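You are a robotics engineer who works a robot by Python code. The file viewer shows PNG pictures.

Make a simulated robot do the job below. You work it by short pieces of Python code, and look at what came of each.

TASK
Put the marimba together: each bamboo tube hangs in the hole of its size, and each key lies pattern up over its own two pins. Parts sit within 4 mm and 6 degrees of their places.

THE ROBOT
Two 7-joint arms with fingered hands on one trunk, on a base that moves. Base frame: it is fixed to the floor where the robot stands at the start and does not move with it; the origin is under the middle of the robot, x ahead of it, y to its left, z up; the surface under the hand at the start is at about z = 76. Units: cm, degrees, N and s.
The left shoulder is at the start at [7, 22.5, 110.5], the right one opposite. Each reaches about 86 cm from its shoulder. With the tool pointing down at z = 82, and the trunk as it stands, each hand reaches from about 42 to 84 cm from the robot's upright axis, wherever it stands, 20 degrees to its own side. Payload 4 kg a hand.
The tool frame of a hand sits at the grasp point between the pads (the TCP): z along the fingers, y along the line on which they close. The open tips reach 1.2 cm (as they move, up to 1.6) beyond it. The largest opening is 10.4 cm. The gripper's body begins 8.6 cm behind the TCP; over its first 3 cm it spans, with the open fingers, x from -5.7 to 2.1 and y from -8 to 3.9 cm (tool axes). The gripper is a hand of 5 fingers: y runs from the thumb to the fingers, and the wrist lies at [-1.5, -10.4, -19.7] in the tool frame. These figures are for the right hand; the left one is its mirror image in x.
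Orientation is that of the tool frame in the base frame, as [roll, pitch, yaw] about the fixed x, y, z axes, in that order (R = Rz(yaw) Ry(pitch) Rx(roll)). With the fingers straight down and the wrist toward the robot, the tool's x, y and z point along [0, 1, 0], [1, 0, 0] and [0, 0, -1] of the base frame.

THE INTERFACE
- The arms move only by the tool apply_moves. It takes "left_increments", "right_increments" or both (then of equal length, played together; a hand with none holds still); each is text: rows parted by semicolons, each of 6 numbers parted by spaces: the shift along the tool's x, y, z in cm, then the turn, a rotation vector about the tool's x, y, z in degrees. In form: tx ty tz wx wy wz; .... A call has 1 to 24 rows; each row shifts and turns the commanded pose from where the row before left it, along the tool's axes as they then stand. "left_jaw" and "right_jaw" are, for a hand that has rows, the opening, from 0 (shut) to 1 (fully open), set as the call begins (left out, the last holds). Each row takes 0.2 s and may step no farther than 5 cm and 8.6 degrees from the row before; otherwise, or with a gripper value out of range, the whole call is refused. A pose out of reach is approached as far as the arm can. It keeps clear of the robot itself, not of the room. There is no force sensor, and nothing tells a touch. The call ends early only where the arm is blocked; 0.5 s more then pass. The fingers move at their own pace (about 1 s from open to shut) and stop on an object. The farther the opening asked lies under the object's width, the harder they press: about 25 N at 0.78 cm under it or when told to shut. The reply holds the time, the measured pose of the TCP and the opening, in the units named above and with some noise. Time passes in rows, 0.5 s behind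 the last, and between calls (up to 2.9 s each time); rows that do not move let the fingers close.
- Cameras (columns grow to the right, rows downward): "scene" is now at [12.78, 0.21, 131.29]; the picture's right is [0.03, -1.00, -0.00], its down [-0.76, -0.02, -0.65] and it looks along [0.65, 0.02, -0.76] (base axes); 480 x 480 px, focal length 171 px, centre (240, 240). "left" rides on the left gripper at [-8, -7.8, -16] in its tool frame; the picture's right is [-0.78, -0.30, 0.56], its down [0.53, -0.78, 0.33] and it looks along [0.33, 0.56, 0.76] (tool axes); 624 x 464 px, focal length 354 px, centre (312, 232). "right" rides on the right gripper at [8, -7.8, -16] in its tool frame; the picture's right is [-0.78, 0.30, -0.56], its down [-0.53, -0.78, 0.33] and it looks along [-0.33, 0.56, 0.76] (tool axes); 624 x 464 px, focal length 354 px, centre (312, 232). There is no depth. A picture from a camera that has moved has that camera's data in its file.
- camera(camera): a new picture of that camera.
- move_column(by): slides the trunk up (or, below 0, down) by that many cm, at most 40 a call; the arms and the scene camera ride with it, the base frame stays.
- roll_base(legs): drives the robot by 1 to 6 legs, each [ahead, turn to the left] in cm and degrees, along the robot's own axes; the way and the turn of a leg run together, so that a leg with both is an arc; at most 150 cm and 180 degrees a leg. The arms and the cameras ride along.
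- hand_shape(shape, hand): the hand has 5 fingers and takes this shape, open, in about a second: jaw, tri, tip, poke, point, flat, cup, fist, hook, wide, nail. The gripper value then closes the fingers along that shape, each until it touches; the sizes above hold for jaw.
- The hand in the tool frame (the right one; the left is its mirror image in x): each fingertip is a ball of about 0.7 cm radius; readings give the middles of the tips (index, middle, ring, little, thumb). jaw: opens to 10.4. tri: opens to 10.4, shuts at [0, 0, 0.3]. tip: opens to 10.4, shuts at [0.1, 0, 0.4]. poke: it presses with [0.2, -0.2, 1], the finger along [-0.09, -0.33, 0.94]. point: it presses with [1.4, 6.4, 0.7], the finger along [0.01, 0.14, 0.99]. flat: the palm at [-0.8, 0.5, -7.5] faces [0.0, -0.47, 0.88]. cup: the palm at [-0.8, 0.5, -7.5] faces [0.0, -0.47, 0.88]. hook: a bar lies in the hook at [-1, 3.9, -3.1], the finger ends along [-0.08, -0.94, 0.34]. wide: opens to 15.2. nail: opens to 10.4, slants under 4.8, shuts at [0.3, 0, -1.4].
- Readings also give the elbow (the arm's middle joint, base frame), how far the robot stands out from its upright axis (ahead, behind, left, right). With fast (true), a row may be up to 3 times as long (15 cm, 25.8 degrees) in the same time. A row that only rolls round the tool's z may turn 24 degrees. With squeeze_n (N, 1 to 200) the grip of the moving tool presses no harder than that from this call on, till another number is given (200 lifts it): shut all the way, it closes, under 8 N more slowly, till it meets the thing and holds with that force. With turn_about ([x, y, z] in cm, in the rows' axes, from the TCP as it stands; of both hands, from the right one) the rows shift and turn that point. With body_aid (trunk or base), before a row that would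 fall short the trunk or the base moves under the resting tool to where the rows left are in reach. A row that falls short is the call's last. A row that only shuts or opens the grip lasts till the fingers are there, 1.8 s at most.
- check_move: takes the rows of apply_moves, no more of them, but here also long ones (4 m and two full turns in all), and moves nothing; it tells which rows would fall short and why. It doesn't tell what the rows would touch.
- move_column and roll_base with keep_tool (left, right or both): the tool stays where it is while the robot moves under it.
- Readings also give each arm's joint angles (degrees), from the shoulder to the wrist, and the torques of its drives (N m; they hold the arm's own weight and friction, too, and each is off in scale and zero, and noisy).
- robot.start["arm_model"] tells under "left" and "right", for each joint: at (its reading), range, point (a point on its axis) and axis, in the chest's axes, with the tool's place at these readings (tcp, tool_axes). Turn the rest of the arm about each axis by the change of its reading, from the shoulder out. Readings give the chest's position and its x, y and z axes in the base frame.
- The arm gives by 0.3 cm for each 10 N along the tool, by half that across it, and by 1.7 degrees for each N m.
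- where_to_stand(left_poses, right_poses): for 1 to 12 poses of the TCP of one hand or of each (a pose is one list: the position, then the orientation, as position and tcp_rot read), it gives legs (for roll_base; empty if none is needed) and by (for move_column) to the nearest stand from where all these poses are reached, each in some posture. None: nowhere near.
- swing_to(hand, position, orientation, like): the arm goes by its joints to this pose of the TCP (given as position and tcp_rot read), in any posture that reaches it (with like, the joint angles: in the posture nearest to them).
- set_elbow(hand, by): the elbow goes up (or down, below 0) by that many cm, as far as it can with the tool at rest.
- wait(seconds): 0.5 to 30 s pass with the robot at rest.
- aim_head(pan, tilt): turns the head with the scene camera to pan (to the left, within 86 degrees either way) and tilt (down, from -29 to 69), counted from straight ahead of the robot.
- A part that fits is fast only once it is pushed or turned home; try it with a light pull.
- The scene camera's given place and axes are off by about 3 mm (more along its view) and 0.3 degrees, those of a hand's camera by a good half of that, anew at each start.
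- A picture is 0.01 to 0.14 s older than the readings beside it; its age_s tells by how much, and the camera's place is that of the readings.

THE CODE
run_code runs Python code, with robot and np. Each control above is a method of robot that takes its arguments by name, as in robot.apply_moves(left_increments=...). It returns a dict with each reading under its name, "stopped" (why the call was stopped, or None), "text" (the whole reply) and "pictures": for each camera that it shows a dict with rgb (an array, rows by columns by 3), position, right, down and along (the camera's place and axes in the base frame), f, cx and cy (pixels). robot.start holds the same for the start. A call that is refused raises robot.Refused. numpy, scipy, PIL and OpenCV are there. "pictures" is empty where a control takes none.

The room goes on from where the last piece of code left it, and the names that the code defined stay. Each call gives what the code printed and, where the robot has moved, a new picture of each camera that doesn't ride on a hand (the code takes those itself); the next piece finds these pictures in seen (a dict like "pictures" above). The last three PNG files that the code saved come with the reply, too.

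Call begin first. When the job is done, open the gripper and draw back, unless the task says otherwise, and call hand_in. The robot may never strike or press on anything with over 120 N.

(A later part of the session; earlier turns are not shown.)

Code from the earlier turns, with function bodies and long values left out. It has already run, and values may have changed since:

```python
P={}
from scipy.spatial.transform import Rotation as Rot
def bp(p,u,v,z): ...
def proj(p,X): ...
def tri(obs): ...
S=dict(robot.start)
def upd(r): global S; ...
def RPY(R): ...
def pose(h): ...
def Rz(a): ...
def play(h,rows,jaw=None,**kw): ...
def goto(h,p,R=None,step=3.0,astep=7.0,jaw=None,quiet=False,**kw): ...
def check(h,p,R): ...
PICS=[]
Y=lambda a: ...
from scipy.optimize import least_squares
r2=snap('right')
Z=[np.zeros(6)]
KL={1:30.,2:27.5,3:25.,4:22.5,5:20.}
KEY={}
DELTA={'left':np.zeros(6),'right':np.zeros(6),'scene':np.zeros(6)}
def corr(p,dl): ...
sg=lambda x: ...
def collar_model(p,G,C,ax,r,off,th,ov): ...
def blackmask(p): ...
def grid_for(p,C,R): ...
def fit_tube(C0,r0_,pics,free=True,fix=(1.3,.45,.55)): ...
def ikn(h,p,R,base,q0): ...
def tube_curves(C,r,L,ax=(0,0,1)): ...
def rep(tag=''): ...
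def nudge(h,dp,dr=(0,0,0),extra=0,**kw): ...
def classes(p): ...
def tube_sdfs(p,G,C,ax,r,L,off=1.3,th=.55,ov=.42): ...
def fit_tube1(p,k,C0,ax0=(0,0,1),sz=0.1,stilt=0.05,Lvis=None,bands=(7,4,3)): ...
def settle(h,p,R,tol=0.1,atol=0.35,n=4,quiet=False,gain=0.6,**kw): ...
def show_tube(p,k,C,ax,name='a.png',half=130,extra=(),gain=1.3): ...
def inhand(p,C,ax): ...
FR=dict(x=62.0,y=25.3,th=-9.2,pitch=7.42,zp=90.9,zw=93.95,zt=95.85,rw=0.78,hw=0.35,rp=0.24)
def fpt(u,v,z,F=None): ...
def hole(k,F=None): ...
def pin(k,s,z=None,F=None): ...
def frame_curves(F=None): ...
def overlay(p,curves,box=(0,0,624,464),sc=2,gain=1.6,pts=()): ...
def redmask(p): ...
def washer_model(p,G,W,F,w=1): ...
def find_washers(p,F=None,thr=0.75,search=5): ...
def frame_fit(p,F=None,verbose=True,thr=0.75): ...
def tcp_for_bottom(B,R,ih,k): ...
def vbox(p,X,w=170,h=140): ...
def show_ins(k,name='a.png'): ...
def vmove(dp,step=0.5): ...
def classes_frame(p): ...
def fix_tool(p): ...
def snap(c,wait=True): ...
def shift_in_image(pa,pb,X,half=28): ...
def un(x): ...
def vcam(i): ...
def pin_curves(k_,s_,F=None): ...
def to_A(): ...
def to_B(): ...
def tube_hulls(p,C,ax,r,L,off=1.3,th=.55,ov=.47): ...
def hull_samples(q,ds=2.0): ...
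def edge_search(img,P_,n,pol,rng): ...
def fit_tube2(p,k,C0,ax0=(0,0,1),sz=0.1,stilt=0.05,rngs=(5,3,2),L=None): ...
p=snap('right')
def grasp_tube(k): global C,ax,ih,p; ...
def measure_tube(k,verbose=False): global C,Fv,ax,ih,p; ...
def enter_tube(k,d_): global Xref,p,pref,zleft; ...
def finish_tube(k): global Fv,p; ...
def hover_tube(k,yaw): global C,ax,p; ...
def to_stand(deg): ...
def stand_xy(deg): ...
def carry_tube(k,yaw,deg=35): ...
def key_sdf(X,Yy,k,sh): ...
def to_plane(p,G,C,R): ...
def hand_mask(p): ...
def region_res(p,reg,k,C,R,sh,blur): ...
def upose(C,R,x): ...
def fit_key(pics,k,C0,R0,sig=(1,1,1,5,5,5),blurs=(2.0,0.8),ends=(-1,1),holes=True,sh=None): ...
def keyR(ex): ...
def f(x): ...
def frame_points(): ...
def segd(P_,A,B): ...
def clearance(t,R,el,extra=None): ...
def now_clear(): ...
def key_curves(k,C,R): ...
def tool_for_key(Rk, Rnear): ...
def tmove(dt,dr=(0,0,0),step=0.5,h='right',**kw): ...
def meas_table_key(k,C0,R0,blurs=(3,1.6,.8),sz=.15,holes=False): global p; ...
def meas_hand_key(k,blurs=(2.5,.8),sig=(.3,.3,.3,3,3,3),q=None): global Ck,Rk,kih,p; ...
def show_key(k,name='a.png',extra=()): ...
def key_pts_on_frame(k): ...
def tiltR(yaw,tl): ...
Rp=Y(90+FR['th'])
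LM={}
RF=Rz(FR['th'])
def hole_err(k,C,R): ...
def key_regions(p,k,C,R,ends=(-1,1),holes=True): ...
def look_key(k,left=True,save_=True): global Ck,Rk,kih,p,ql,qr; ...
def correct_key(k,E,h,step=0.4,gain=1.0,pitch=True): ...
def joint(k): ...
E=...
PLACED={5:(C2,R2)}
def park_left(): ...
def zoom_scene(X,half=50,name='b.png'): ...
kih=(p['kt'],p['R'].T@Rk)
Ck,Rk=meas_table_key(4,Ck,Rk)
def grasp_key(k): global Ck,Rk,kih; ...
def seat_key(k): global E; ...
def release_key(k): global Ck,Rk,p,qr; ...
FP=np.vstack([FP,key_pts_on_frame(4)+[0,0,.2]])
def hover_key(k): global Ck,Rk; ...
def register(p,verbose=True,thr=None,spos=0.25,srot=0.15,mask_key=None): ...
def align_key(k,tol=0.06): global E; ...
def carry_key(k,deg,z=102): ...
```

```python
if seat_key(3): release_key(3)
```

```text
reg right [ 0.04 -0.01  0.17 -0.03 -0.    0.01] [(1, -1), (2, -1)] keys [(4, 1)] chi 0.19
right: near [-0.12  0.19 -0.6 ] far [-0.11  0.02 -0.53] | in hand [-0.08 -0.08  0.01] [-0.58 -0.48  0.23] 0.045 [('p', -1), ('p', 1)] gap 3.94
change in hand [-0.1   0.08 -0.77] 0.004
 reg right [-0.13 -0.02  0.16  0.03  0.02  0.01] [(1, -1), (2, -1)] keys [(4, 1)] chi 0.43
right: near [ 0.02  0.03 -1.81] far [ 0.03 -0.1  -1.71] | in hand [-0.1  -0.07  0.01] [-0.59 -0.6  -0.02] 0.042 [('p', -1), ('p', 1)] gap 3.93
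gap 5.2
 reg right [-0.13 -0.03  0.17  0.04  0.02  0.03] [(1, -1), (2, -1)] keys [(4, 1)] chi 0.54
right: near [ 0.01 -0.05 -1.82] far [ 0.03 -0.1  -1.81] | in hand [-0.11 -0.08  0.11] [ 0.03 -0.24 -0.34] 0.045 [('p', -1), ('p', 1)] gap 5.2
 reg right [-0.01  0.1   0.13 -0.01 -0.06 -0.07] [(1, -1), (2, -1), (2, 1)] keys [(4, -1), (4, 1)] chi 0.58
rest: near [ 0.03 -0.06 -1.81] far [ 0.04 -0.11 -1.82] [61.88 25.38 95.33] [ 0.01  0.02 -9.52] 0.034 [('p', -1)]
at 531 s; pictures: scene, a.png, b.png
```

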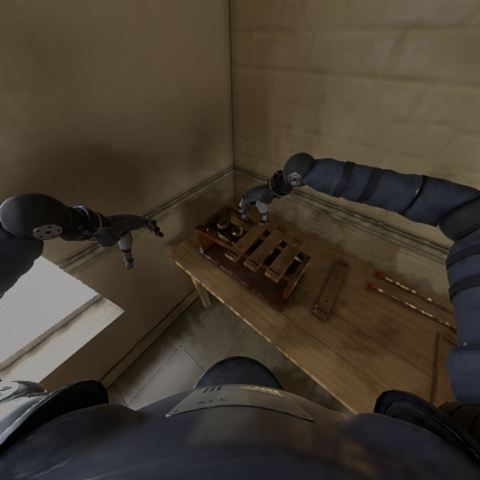

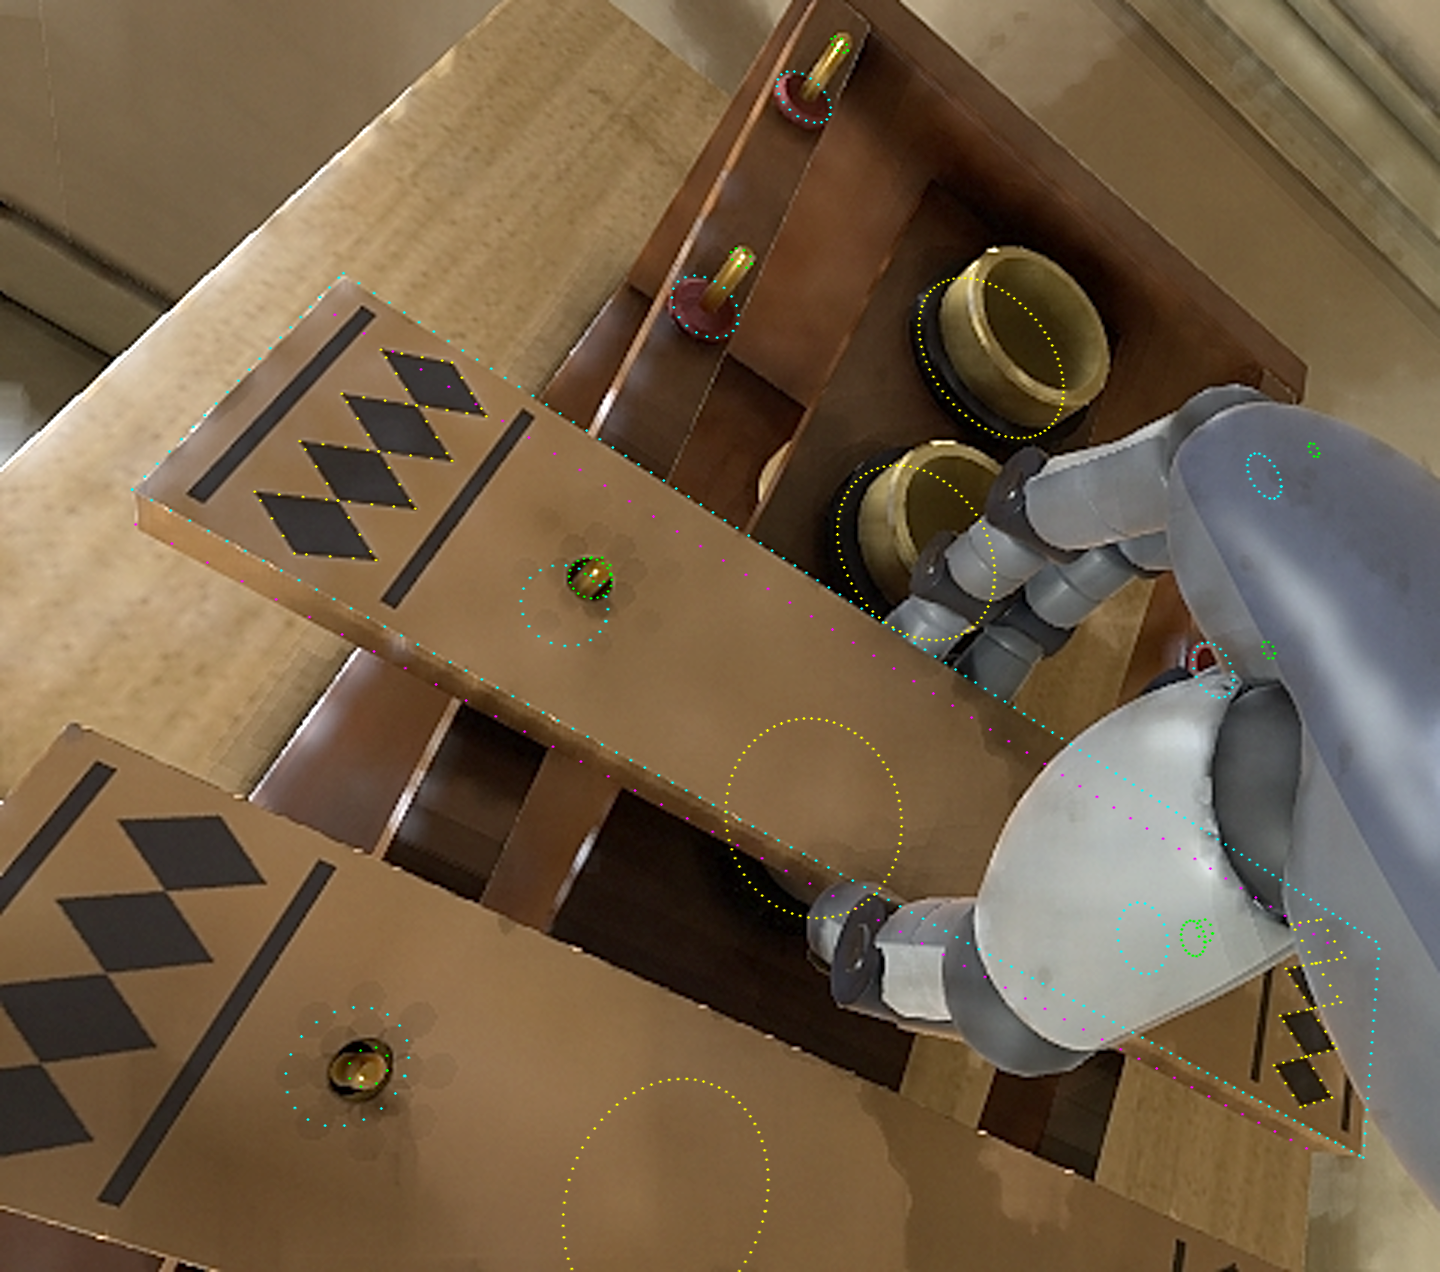

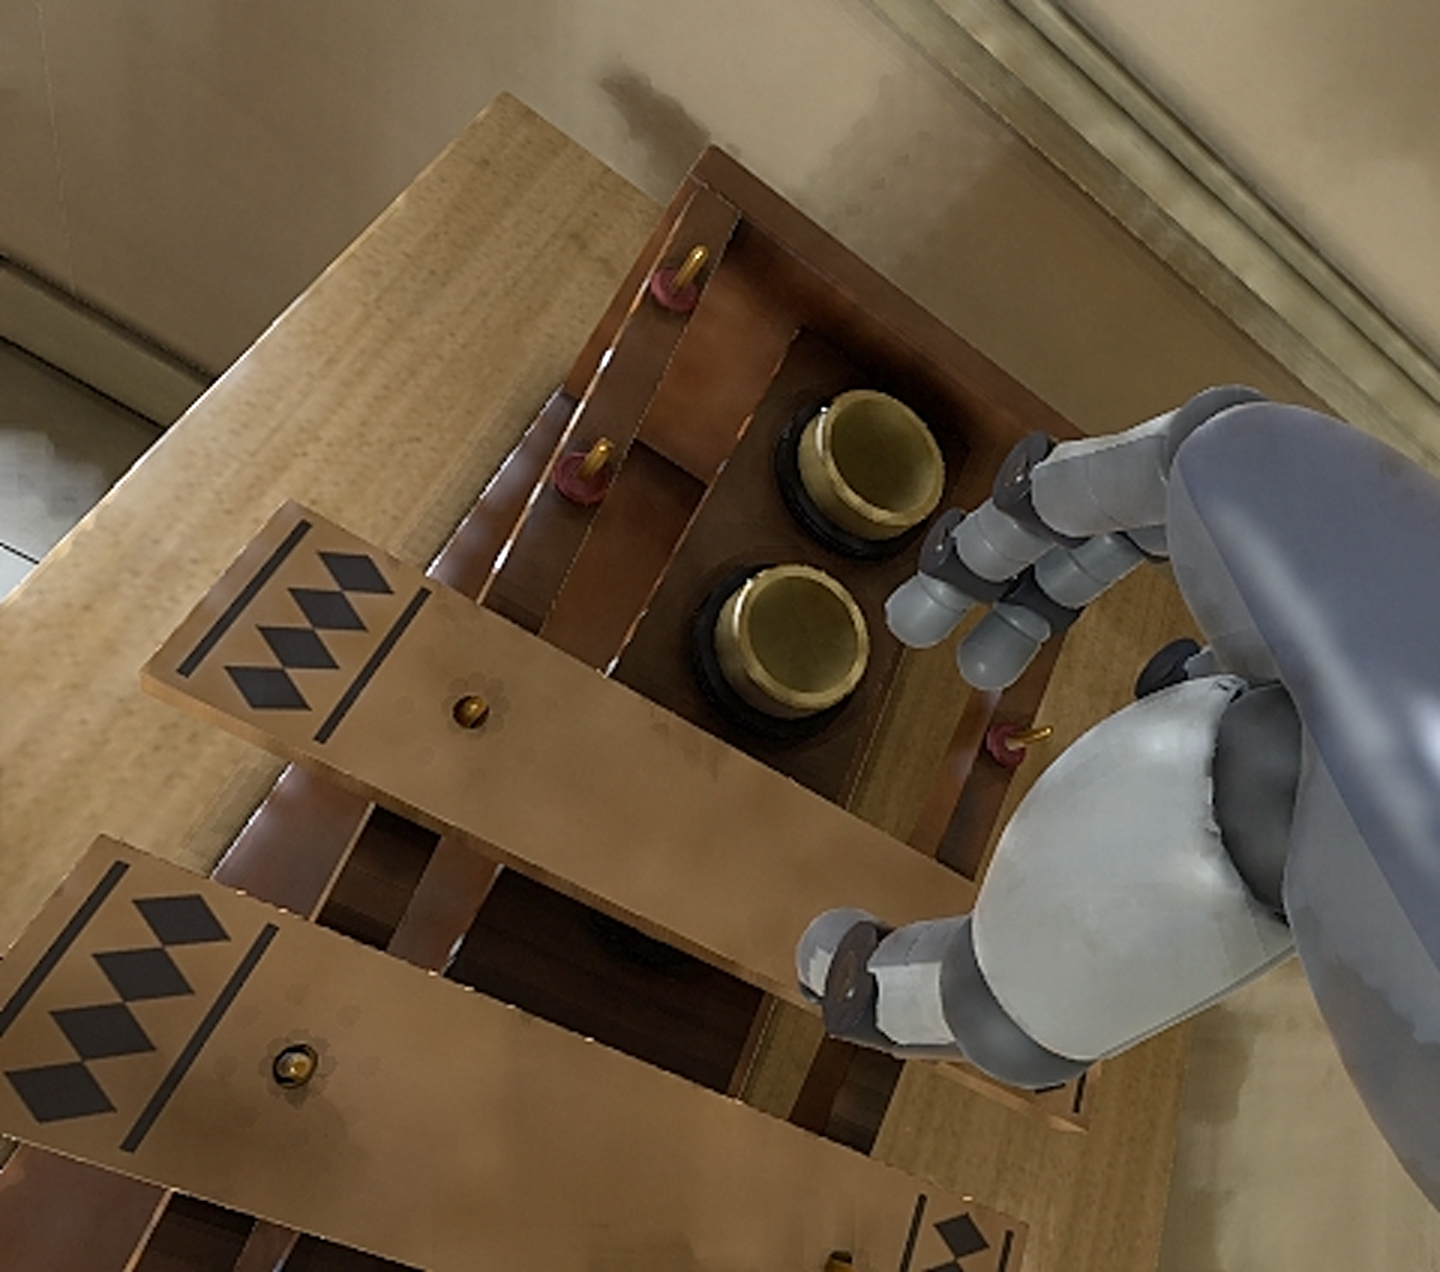

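```python
FP=np.vstack([FP,key_pts_on_frame(3)+[0,0,.2]])
to_stand(0)
upd(robot.aim_head(pan=-50,tilt=40)); q=snap('scene')
I=overlay(q,[(np.linspace([x,y,0],[x,y,97],60),(0,255,255)) for x,y in ((55,-62),(30,-66))],(0,0,480,480),2,gain=1.6); I.save('a.png')
upd(robot.aim_head(pan=1.6,tilt=49.3))
Rg=tool_for_key(keyR(KEY[2][1]),Y(81))
print(check('right',np.r_[KEY[2][0][:2],77],Rg)[:300])
b=(*S['robot x, y, heading'],S['chest position'][2])
for bz in (122,112):
    o=ikn('right',np.r_[KEY[2][0][:2],77],Rg,(*b[:3],bz),[66,63,-89,87,117,-50,-72]); print(bz,o)
```

```text
[-0.02, -0.16, -0.2] [62.6, 27.0, 60.5, 45.9]
every row is in reach
right fingertips at the last pose, as now bent (base frame): [[55.0, -41.6, 76.7], [56.7, -42.0, 76.7], [57.5, -46.2, 82.6], [58.6, -46.6, 83.3], [54.5, -48.4, 76.8]]
122 (np.float64(0.0002866586797215745), np.float64(24.80294361468449), array([  54.08,   42.58,  -58.  ,   26.8 ,  110.08,  -79.16, -109.12]), array([ 28.06, -43.82, 107.94]))
112 (np.float64(0.000857936094813361), np.float64(35.610442365298425), array([ 61.89,  55.83, -68.07,  49.07, 117.2 , -79.39, -94.9 ]), array([ 24.87, -49.  , 103.22]))
at 537 s; pictures: scene, a.png
```

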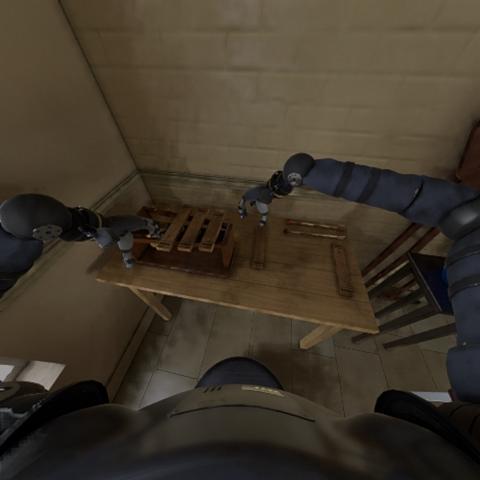

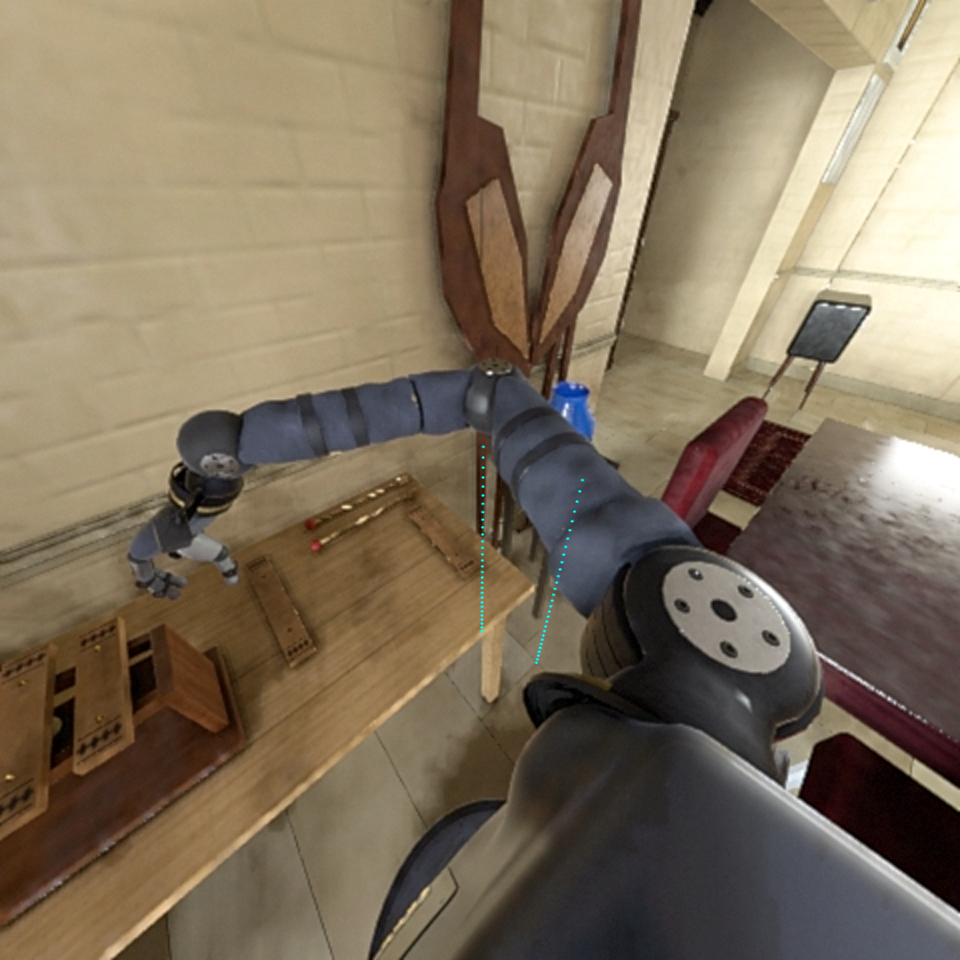

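```python
sc0=[x for x in PICS if x['cam']=='scene']
Xv,e=tri([(q,285,210),(r2,470,385),(P['scene'],490,255)]); print(Xv,e)
if Xv[1]<-80: k=2; print(hover_key(2))
```

```text
[ 46.81 -86.31  89.23] [array([-6.1,  9. ]), array([ 0.2, -4.5]), array([34.5, -3.9])]
every row is in reach
right fingertips at the last pose, as now bent (base frame): [[54.9, -41.6, 103.4], [56.7, -42.0, 103.4], [57.4, -46.2, 109.3], [58.6, -46.5, 110.0], [54.4, -48.4, 103.5]]
right at [ 55.28 -45.06 103.93] err [0.17 0.05 0.26] rot err [ 0.33 -0.37  0.06] gap 7.02
every row is in reach
right fingertips at the last pose, as now bent (base frame): [[54.8, -41.0, 76.4], [56.6, -41.3, 76.4], [57.2, -46.4, 82.4], [58.4, -46.7, 83.1], [54.0, -49.5, 76.6]]
right at [ 54.98 -45.15  83.91] err [-0.13 -0.04 -0.09] rot err [-0.29  0.06 -0.04] gap 7.02
[64.9, 55.3, -81.1, 47.7, 126.0, -73.6, -99.0] [25.6, -49.27, 113.26] [61.6, 27.0, 60.3, 60.8]
key [ 55.04 -45.12  77.24] [ -0.29   0.09 -11.44] 0.042 [('p', -1), ('p', 1)] | in tool [-0.16 -0.01  6.69] rot [-0.06  0.13 -0.09]
True
at 543 s; pictures: scene, a.png
```

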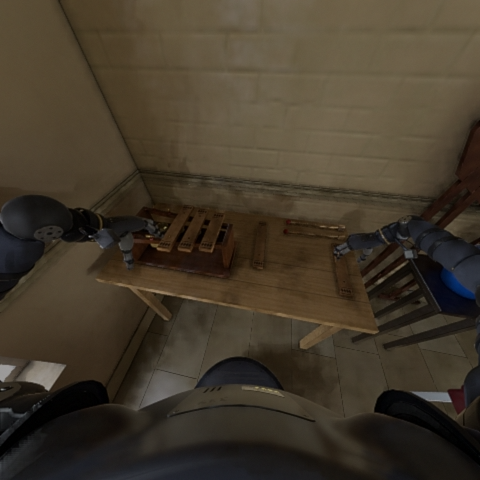

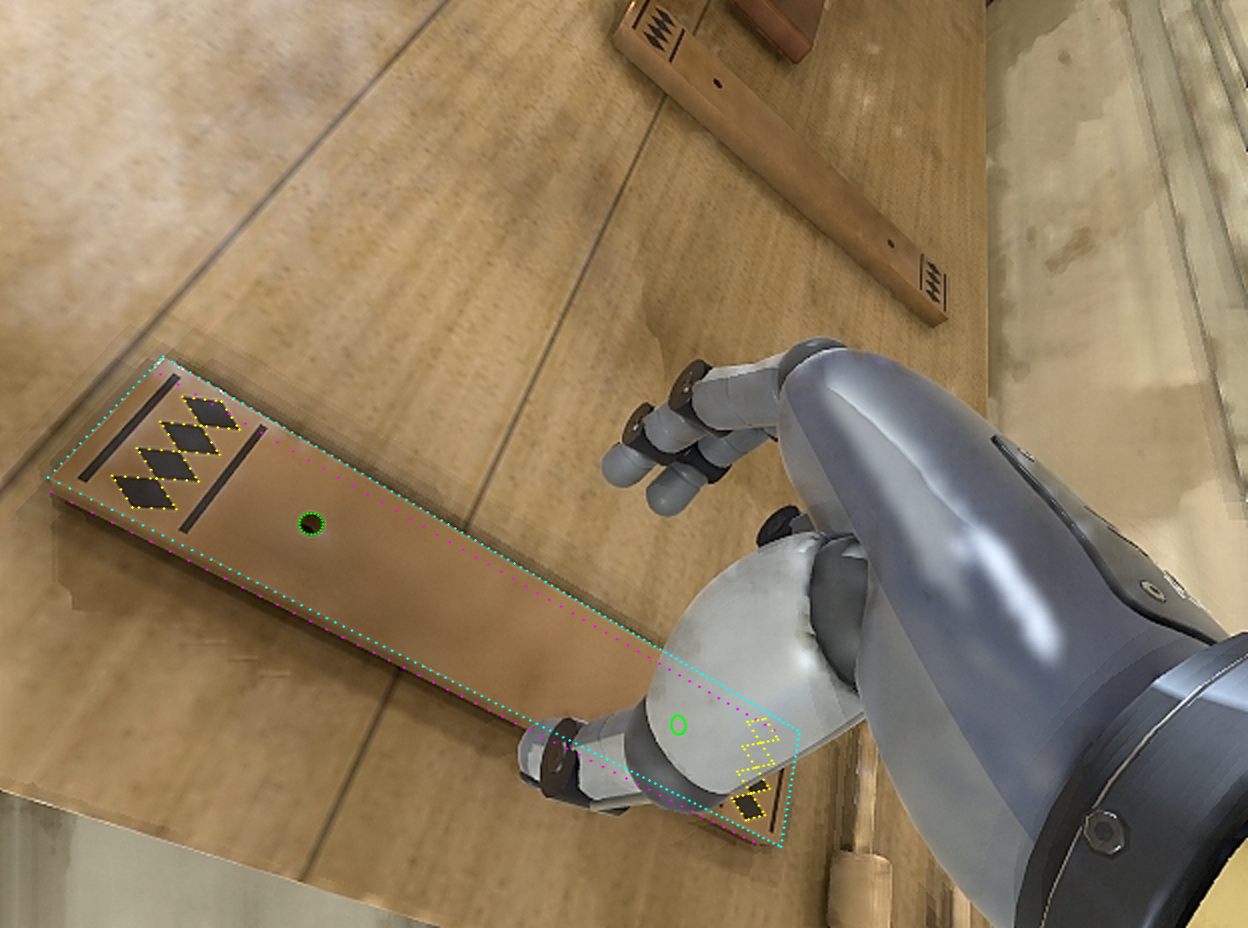

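```python
if grasp_key(2):
    show_key(2,'b.png')
    if carry_key(2,33): print(align_key(2))
```

```text
key [ 54.94 -45.06  77.18] [ -0.18   0.   -11.44] 0.043 [('p', -1), ('p', 1)] | in tool [-0.04 -0.05  2.22] rot [-0.18  0.14 -0.09]
{'wrist': np.float64(55.6), 'fore': np.float64(54.2), 'mount': np.float64(48.3), 'cam': np.float64(54.1), 'br': np.float64(54.1)}
key [ 55.02 -45.03  77.25] [ -0.18  -0.08 -11.45] 0.048 [('p', -1), ('p', 1)] | in tool [ 0.11 -0.13  0.6 ] rot [-0.21  0.12 -0.08]
key [ 55.08 -45.12  77.22] [ -0.02   0.07 -11.49] 0.046 [('p', -1), ('p', 1)] | in tool [-0.14 -0.04 -0.01] rot [-0.21  0.16 -0.13]
{'wrist': np.float64(55.4), 'fore': np.float64(53.1), 'mount': np.float64(48.3), 'cam': np.float64(54.1), 'br': np.float64(54.1)}
in hand [-0.16 -0.14 -0.01] rot [-0.11  0.13 -0.08] 0.046 sd [0.   0.   0.   0.07 0.02 0.01] gap 3.97 tcp [ 54.93 -45.06  77.21]
in hand [-0.17 -0.13  0.  ] rot [0.08 0.13 0.26] 0.052 sd [0.   0.   0.   0.07 0.02 0.01] gap 3.94 tcp [ 55.06 -45.    79.02]
[ 58.2   -3.57 102.  ] every row is in reach
right fingertips at the last pose, as now bent (base frame): [[59.4, -1.0, 101.5], [60.7, -2.2, 101.6], [59.9, -5.5, 108.5], [60.7, -6.4, 109.1], [56.3, -5.7, 101.6]]
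right at [ 58.32  -3.63 101.86] err [ 0.12 -0.06 -0.14] rot err [-0.07 -0.07 -0.05] gap 3.94
in hand [-0.18 -0.15  0.01] rot [-0.21 -0.24 -0.23] 0.047 sd [0.   0.   0.   0.07 0.02 0.01] gap 3.94 tcp [ 58.4   -3.54 101.94]
[12.77, 3.28, 33.2] [64.3, 27.0, 60.4, 44.7]
right at [ 62.95  32.64 102.13] err [-0.1  -0.08  0.13] rot err [ 0.07 -0.21  0.25] gap 3.82
[92.5, 31.7, -93.8, 94.0, 80.6, -51.7, 18.7] [63.64, -8.83, 123.22]
 reg right [-0.04 -0.07  0.19 -0.01  0.01  0.  ] [] keys [(3, -1)] chi 0.12
right: near [ 0.11 -0.16  5.01] far [ 0.12 -0.    5.16] | in hand [-0.2  -0.18  0.01] [-0.48 -0.39 -0.31] 0.053 [('p', -1), ('p', 1)] gap 3.82
 reg right [ 0.11  0.12  0.11  0.01 -0.01 -0.01] [(1, -1)] keys [(3, -1)] chi 0.10
right: near [-0.13  0.06  2.46] far [-0.12 -0.05  2.43] | in hand [-0.2  -0.17  0.02] [-0.55 -0.47 -0.32] 0.057 [('p', -1), ('p', 1)] gap 3.82
 reg right [-0.06 -0.01  0.13 -0.    0.01 -0.  ] [(1, -1)] keys [(3, -1)] chi 0.08
right: near [-0.02  0.03  0.76] far [-0.   -0.    0.72] | in hand [-0.19 -0.17  0.02] [-0.7  -0.47 -0.08] 0.048 [('p', -1), ('p', 1)] gap 3.83
 reg right [-0.03  0.    0.1  -0.02  0.01 -0.01] [(1, -1)] keys [(3, -1)] chi 0.22
right: near [-0.04  0.03  0.38] far [-0.03 -0.01  0.35] | in hand [-0.19 -0.17  0.02] [-0.68 -0.48 -0.08] 0.049 [('p', -1), ('p', 1)] gap 3.83
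True
at 574 s; pictures: scene, b.png, a.png
```

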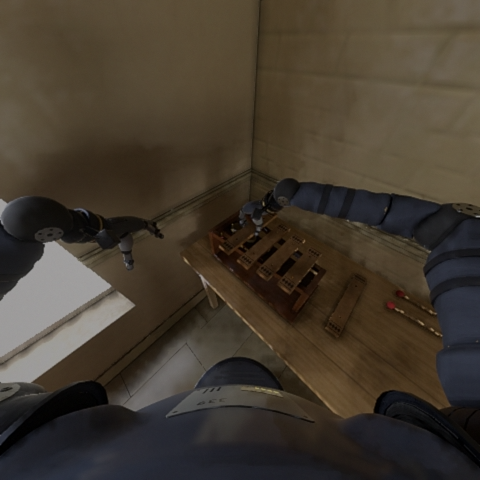

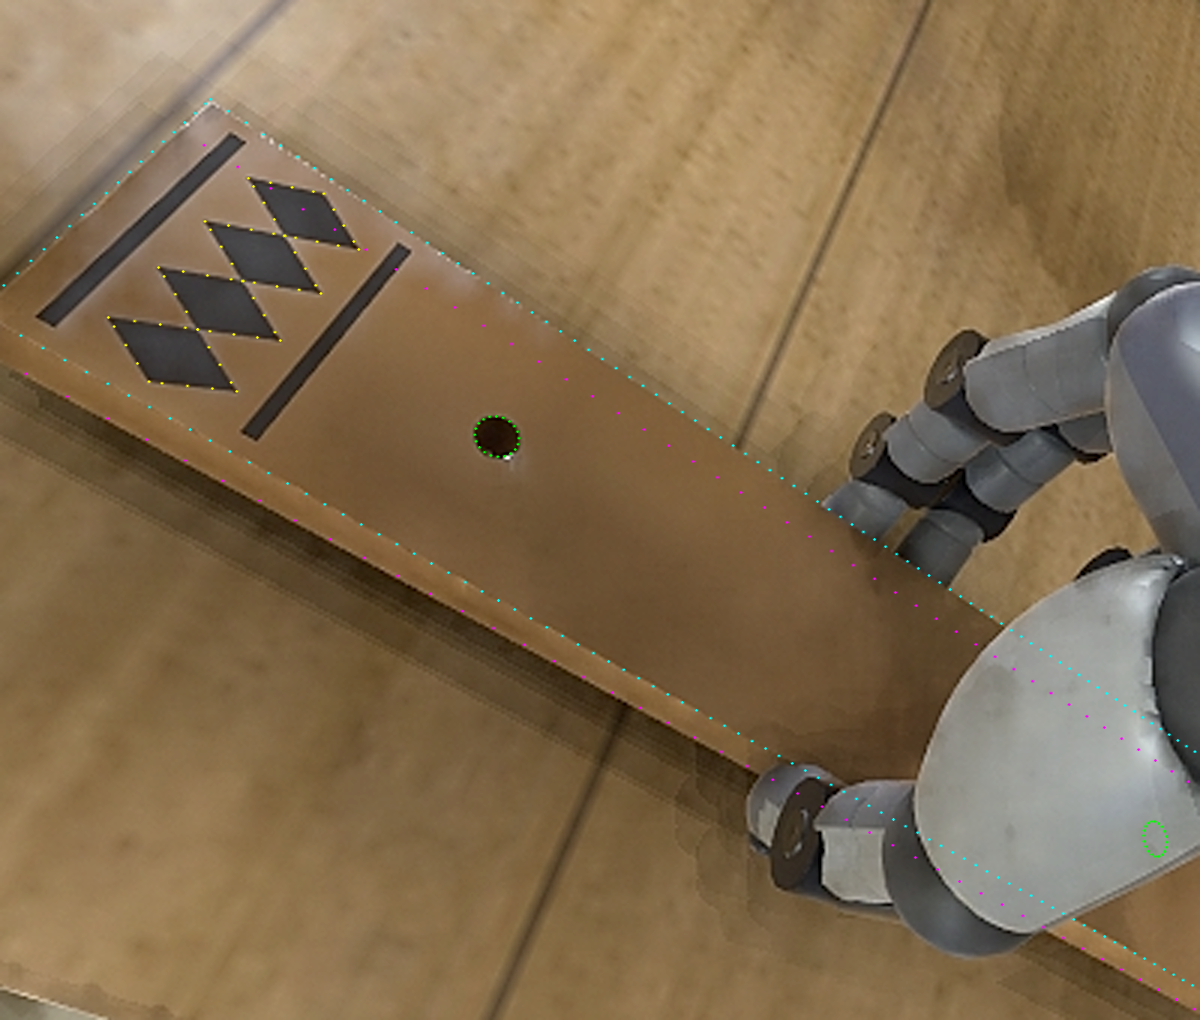

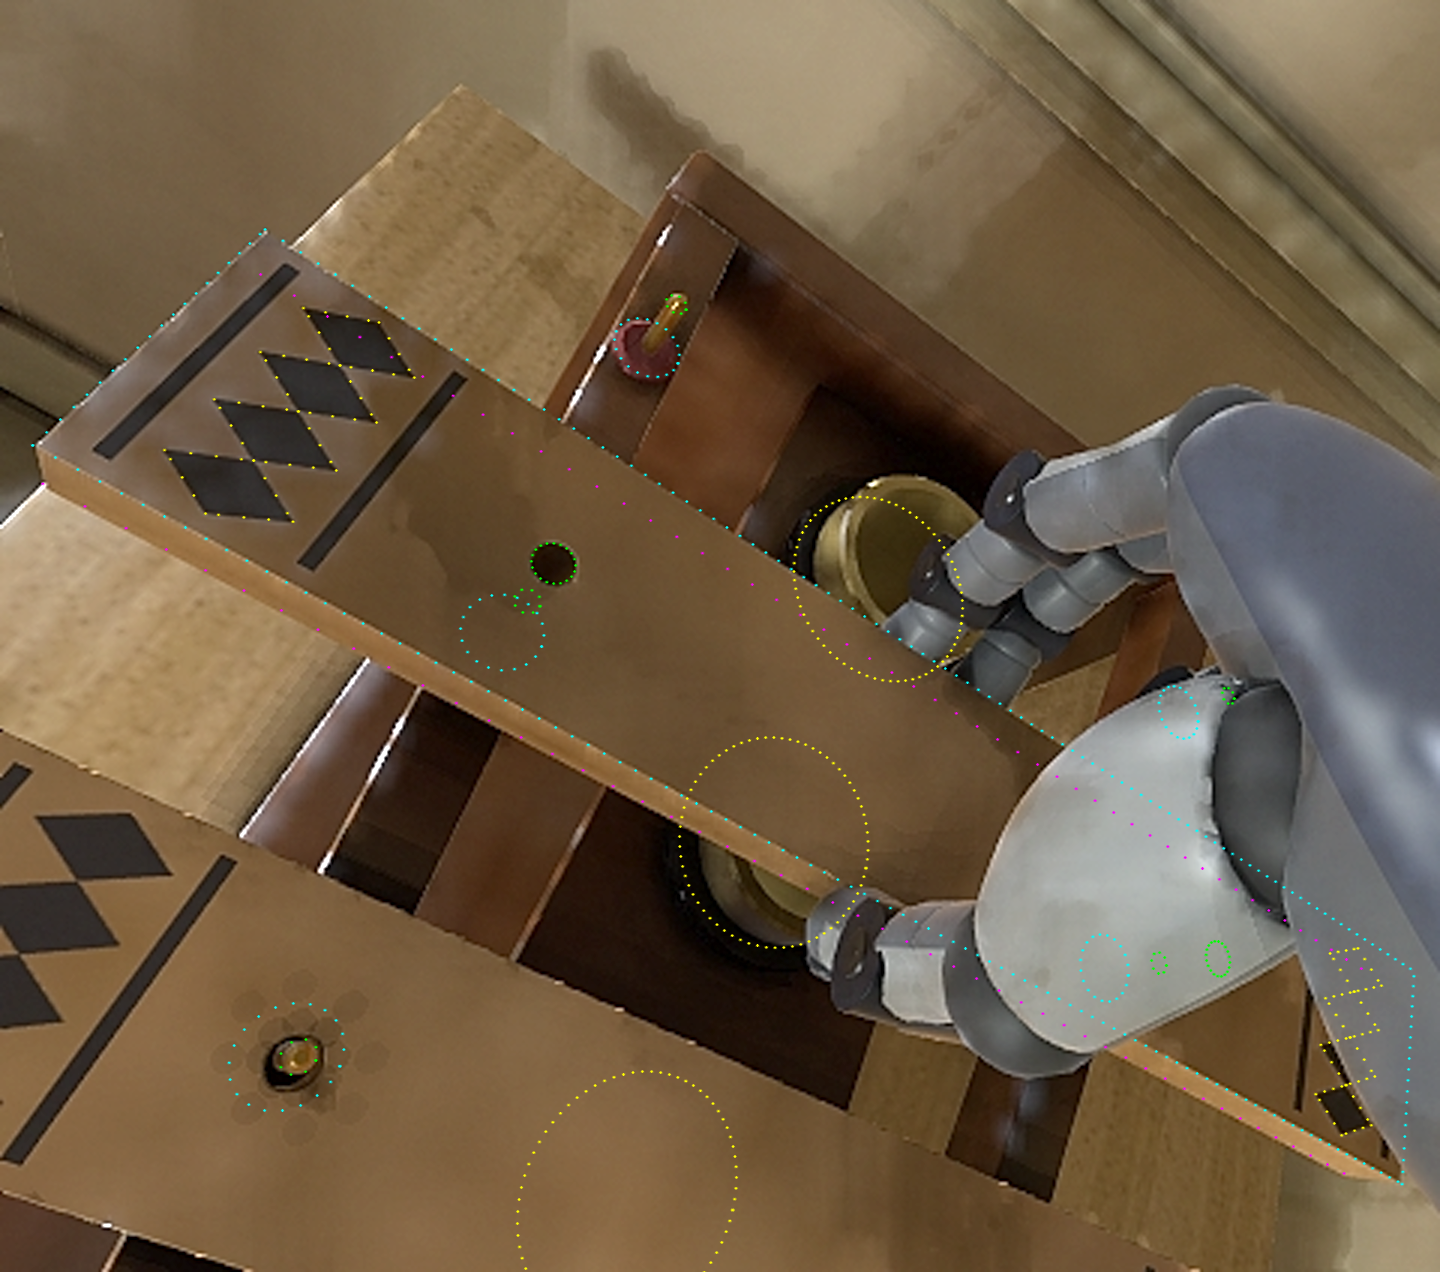

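```python
if seat_key(2): release_key(2)
```

```text
reg right [-0.02  0.03  0.1  -0.03  0.01 -0.04] [(1, -1)] keys [(3, -1)] chi 0.36
right: near [ 0.02 -0.01 -0.42] far [ 0.04 -0.04 -0.42] | in hand [-0.19 -0.17  0.02] [-0.66 -0.49 -0.07] 0.051 [('p', -1), ('p', 1)] gap 3.83
change in hand [-0.02 -0.01 -0.01] 0.003
 reg right [ 0.09  0.04  0.24 -0.05  0.01 -0.03] [(1, -1)] keys [(3, -1)] chi 0.69
right: near [ 0.06  0.11 -1.85] far [ 0.07 -0.09 -1.65] | in hand [-0.18 -0.18  0.05] [-0.94 -1.29  0.55] 0.055 [('p', -1), ('p', 1)] gap 3.72
gap 5.22
 reg right [-0.07 -0.09  0.05 -0.06  0.02 -0.02] [(1, -1)] keys [(3, -1)] chi 0.42
right: near [-0.01 -0.07 -1.86] far [ 0.   -0.09 -1.86] | in hand [-0.19 -0.21  0.16] [-0.27 -0.64 -0.11] 0.053 [('p', -1), ('p', 1)] gap 5.22
 reg right [-0.   -0.08  0.05 -0.06  0.02  0.01] [(1, -1)] keys [(3, -1)] chi 0.49
rest: near [-0.02 -0.08 -1.9 ] far [-0.   -0.11 -1.89] [63.03 32.63 95.25] [ 0.01 -0.01 -9.49] 0.075 [('p', -1), ('p', 1)]
at 584 s; pictures: scene, a.png, b.png
```

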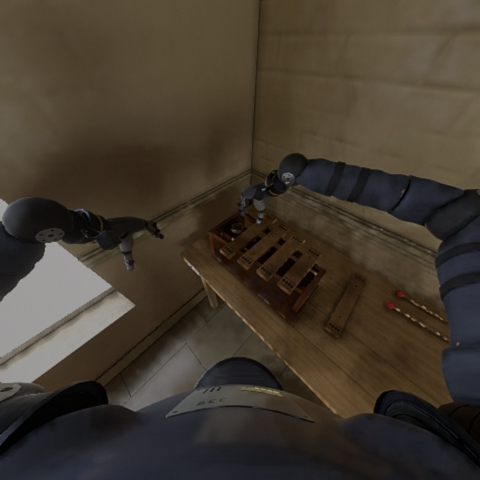

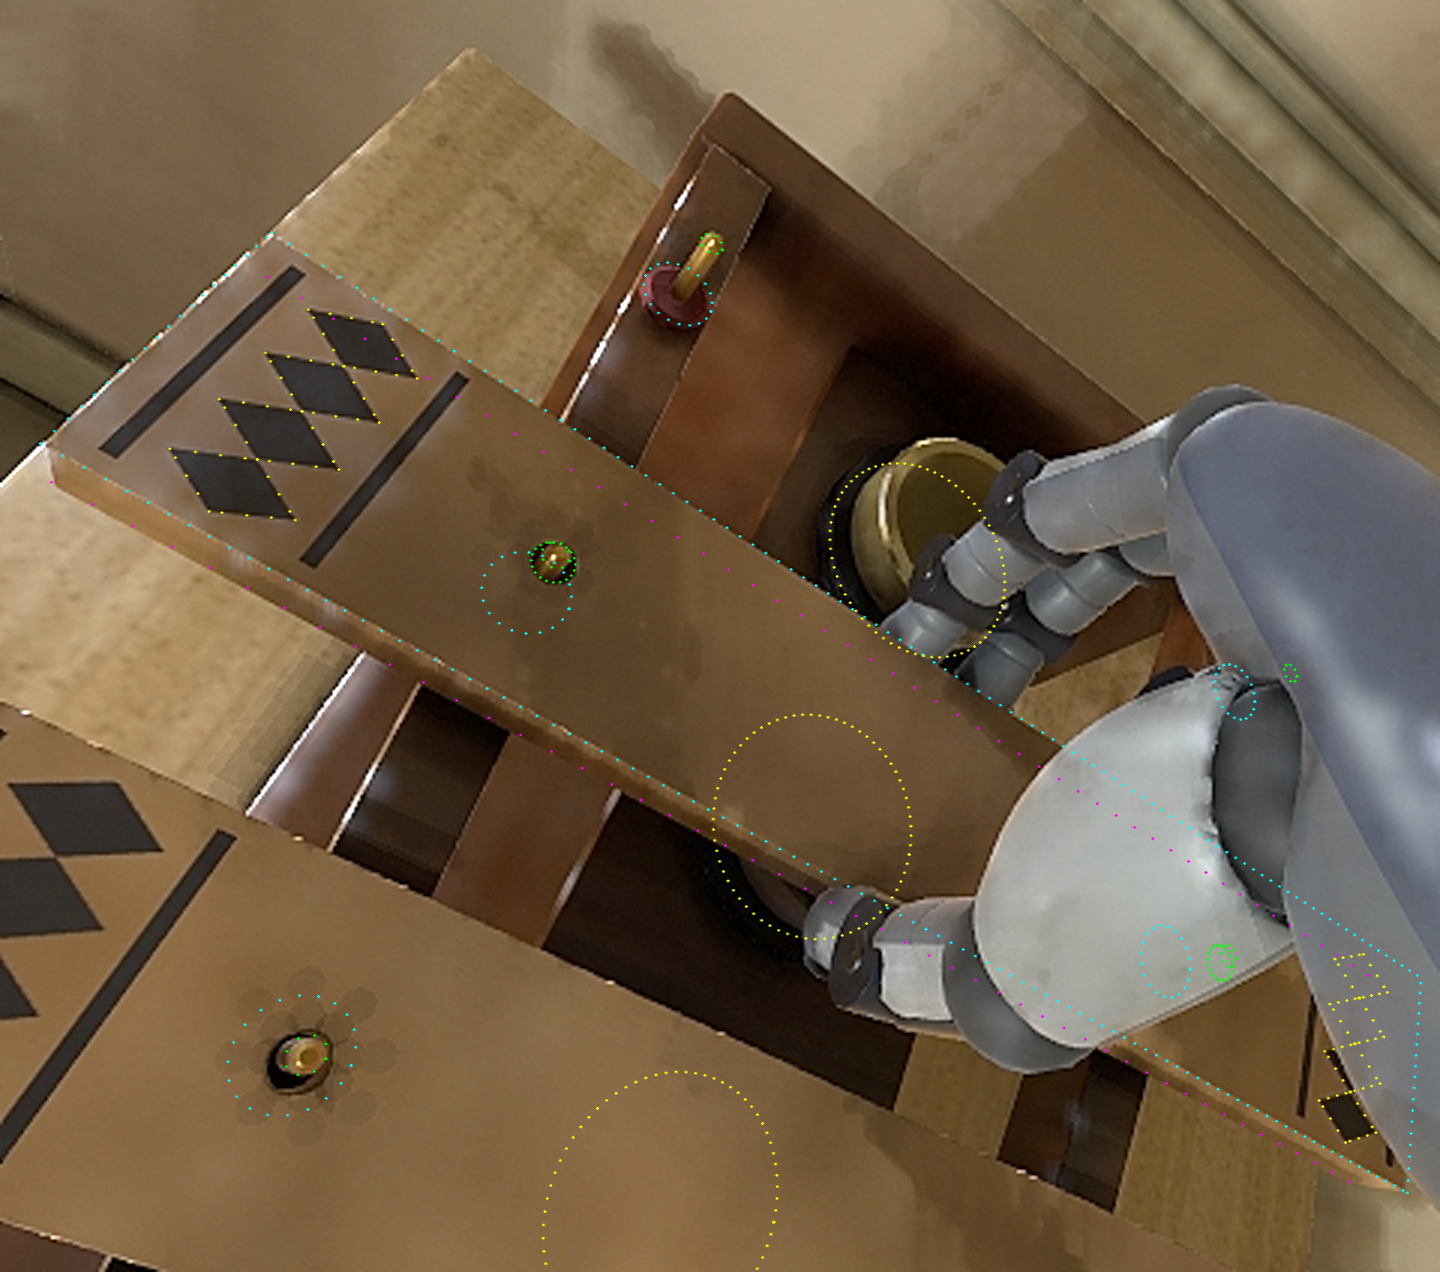

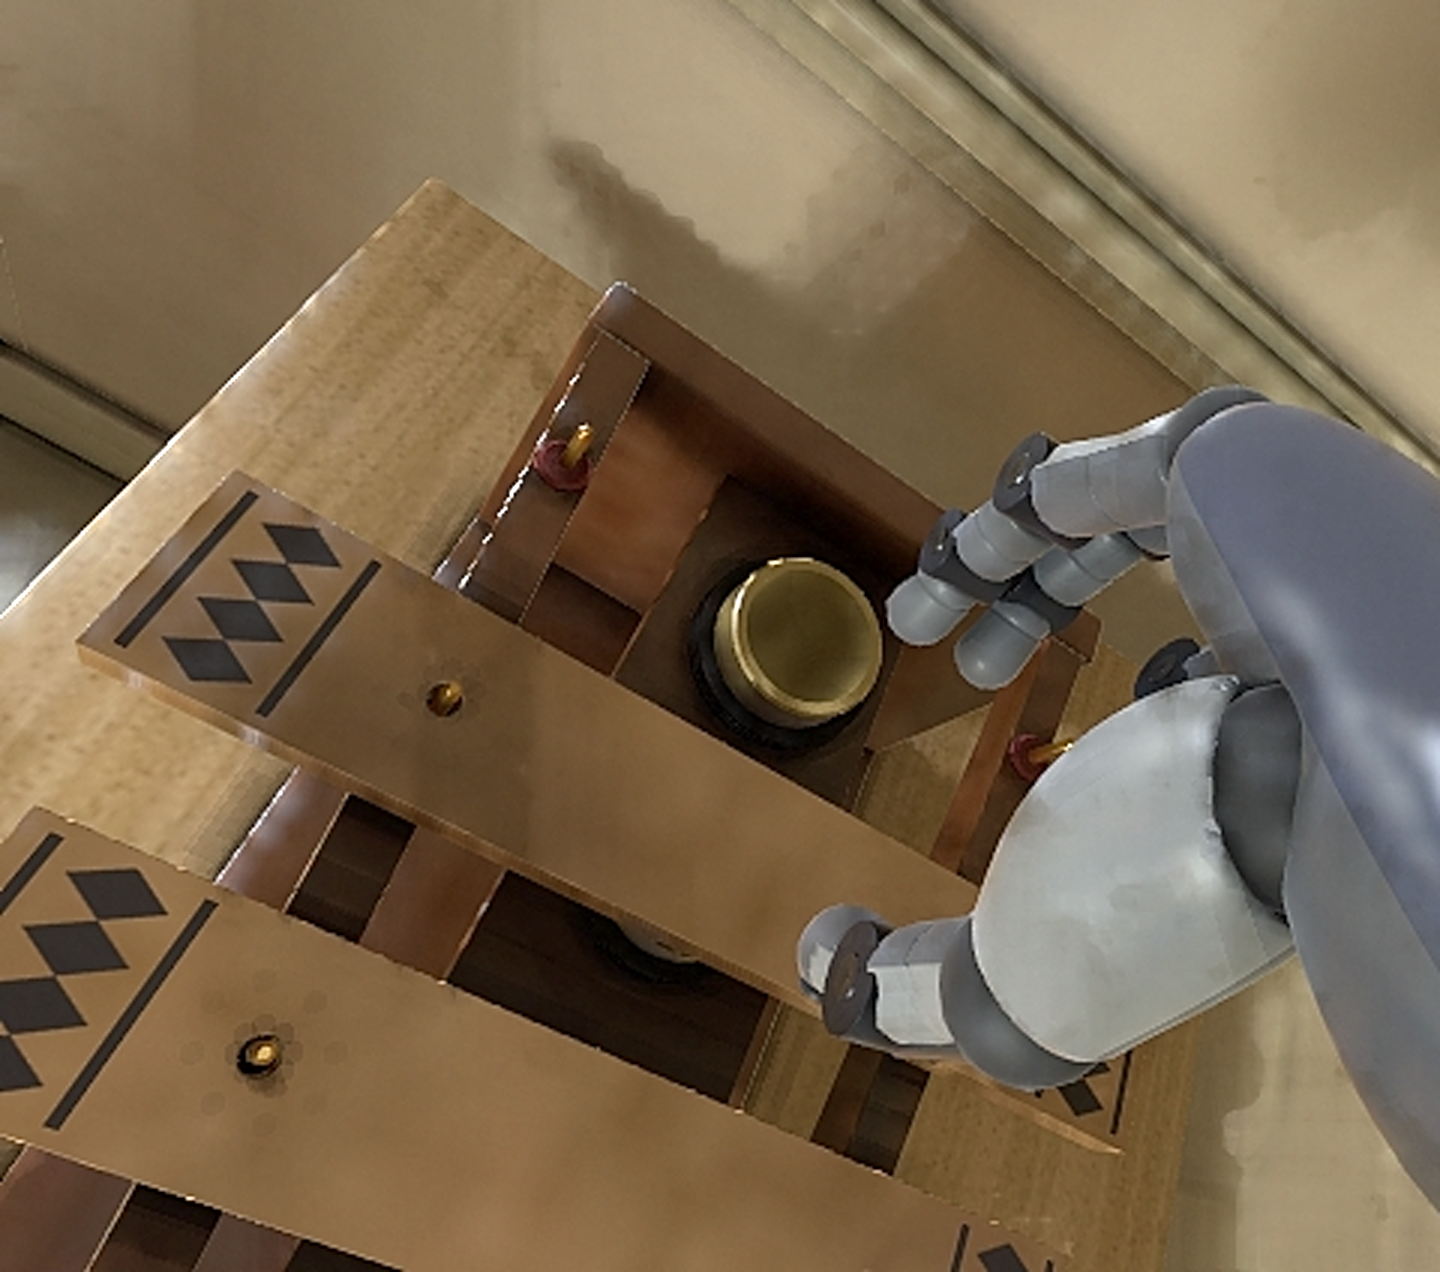

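```python
FP=np.vstack([FP,key_pts_on_frame(2)+[0,0,.2]])
print(LM[2][0],RPY(LM[2][1]))
refs=[]
for dv,du,z in ((-3,-3,102),(4,-2,103),(0,0,101),(0,0,98)):
    goto('right',fpt(2*FR['pitch']+du,dv,z),Rp,step=1.5,quiet=True)
    x=snap('right'); refs.append(x); qx=register(x)
    ws=find_washers(qx,FR,0.75,4)
    print('   washers',[(k_,s_,(RF.T@(bp(qx,*uv,FR['zw'])-pin(k_,s_)))[:2]) for k_,s_,uv,sc in ws])
overlay(qx,frame_curves()+key_curves(2,*LM[2]),(0,40,480,464),3,gain=1.3).save('a.png')
LM_all=dict(LM)
wsave=find_washers
find_washers=lambda *a_,**k_: []
for x in refs:
    qx=register(x); ws=wsave(qx,FR,0.75,4)
    print('   keys only:',[(k_,s_,(RF.T@(bp(qx,*uv,FR['zw'])-pin(k_,s_)))[:2]) for k_,s_,uv,sc in ws])
find_washers=wsave
```

```text
[63.03 32.63 95.27] [ 0.    0.   -9.46]
 reg right [-0.1   0.03  0.13 -0.06  0.04  0.02] [(1, -1)] keys [(3, -1), (2, -1), (2, 1)] chi 0.58
   washers [(1, -1, array([-0.02,  0.03]))]
 reg right [-0.06 -0.11  0.11  0.02  0.    0.08] [(1, -1), (1, 1)] keys [(2, 1)] chi 1.79
   washers [(1, -1, array([0.01, 0.01])), (1, 1, array([-0.13, -0.04]))]
 reg right [-0.05  0.03 -0.03 -0.01  0.01 -0.02] [(1, -1)] keys [(2, -1)] chi 0.23
   washers [(1, -1, array([-0.,  0.]))]
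 reg right [-0.02 -0.09 -0.03 -0.01  0.    0.  ] [(1, -1)] keys [] chi 0.02
   washers [(1, -1, array([-0.,  0.]))]
 reg right [-0.1   0.03  0.16 -0.01  0.05  0.03] [] keys [(3, -1), (2, -1), (2, 1)] chi 0.26
   keys only: [(1, -1, array([-0.02,  0.07]))]
 reg right [-0.05 -0.01  0.04 -0.    0.   -0.  ] [] keys [(2, 1)] chi 0.05
   keys only: [(1, -1, array([0.04, 0.08])), (1, 1, array([-0.15,  0.02]))]
 reg right [-0.05  0.04 -0.02  0.    0.01 -0.  ] [] keys [(2, -1)] chi 0.03
   keys only: [(1, -1, array([-0.01,  0.02]))]
 reg right [0. 0. 0. 0. 0. 0.] [] keys [] chi 0.00
   keys only: [(1, -1, array([0. , 0.1]))]
at 591 s; pictures: scene, a.png
```

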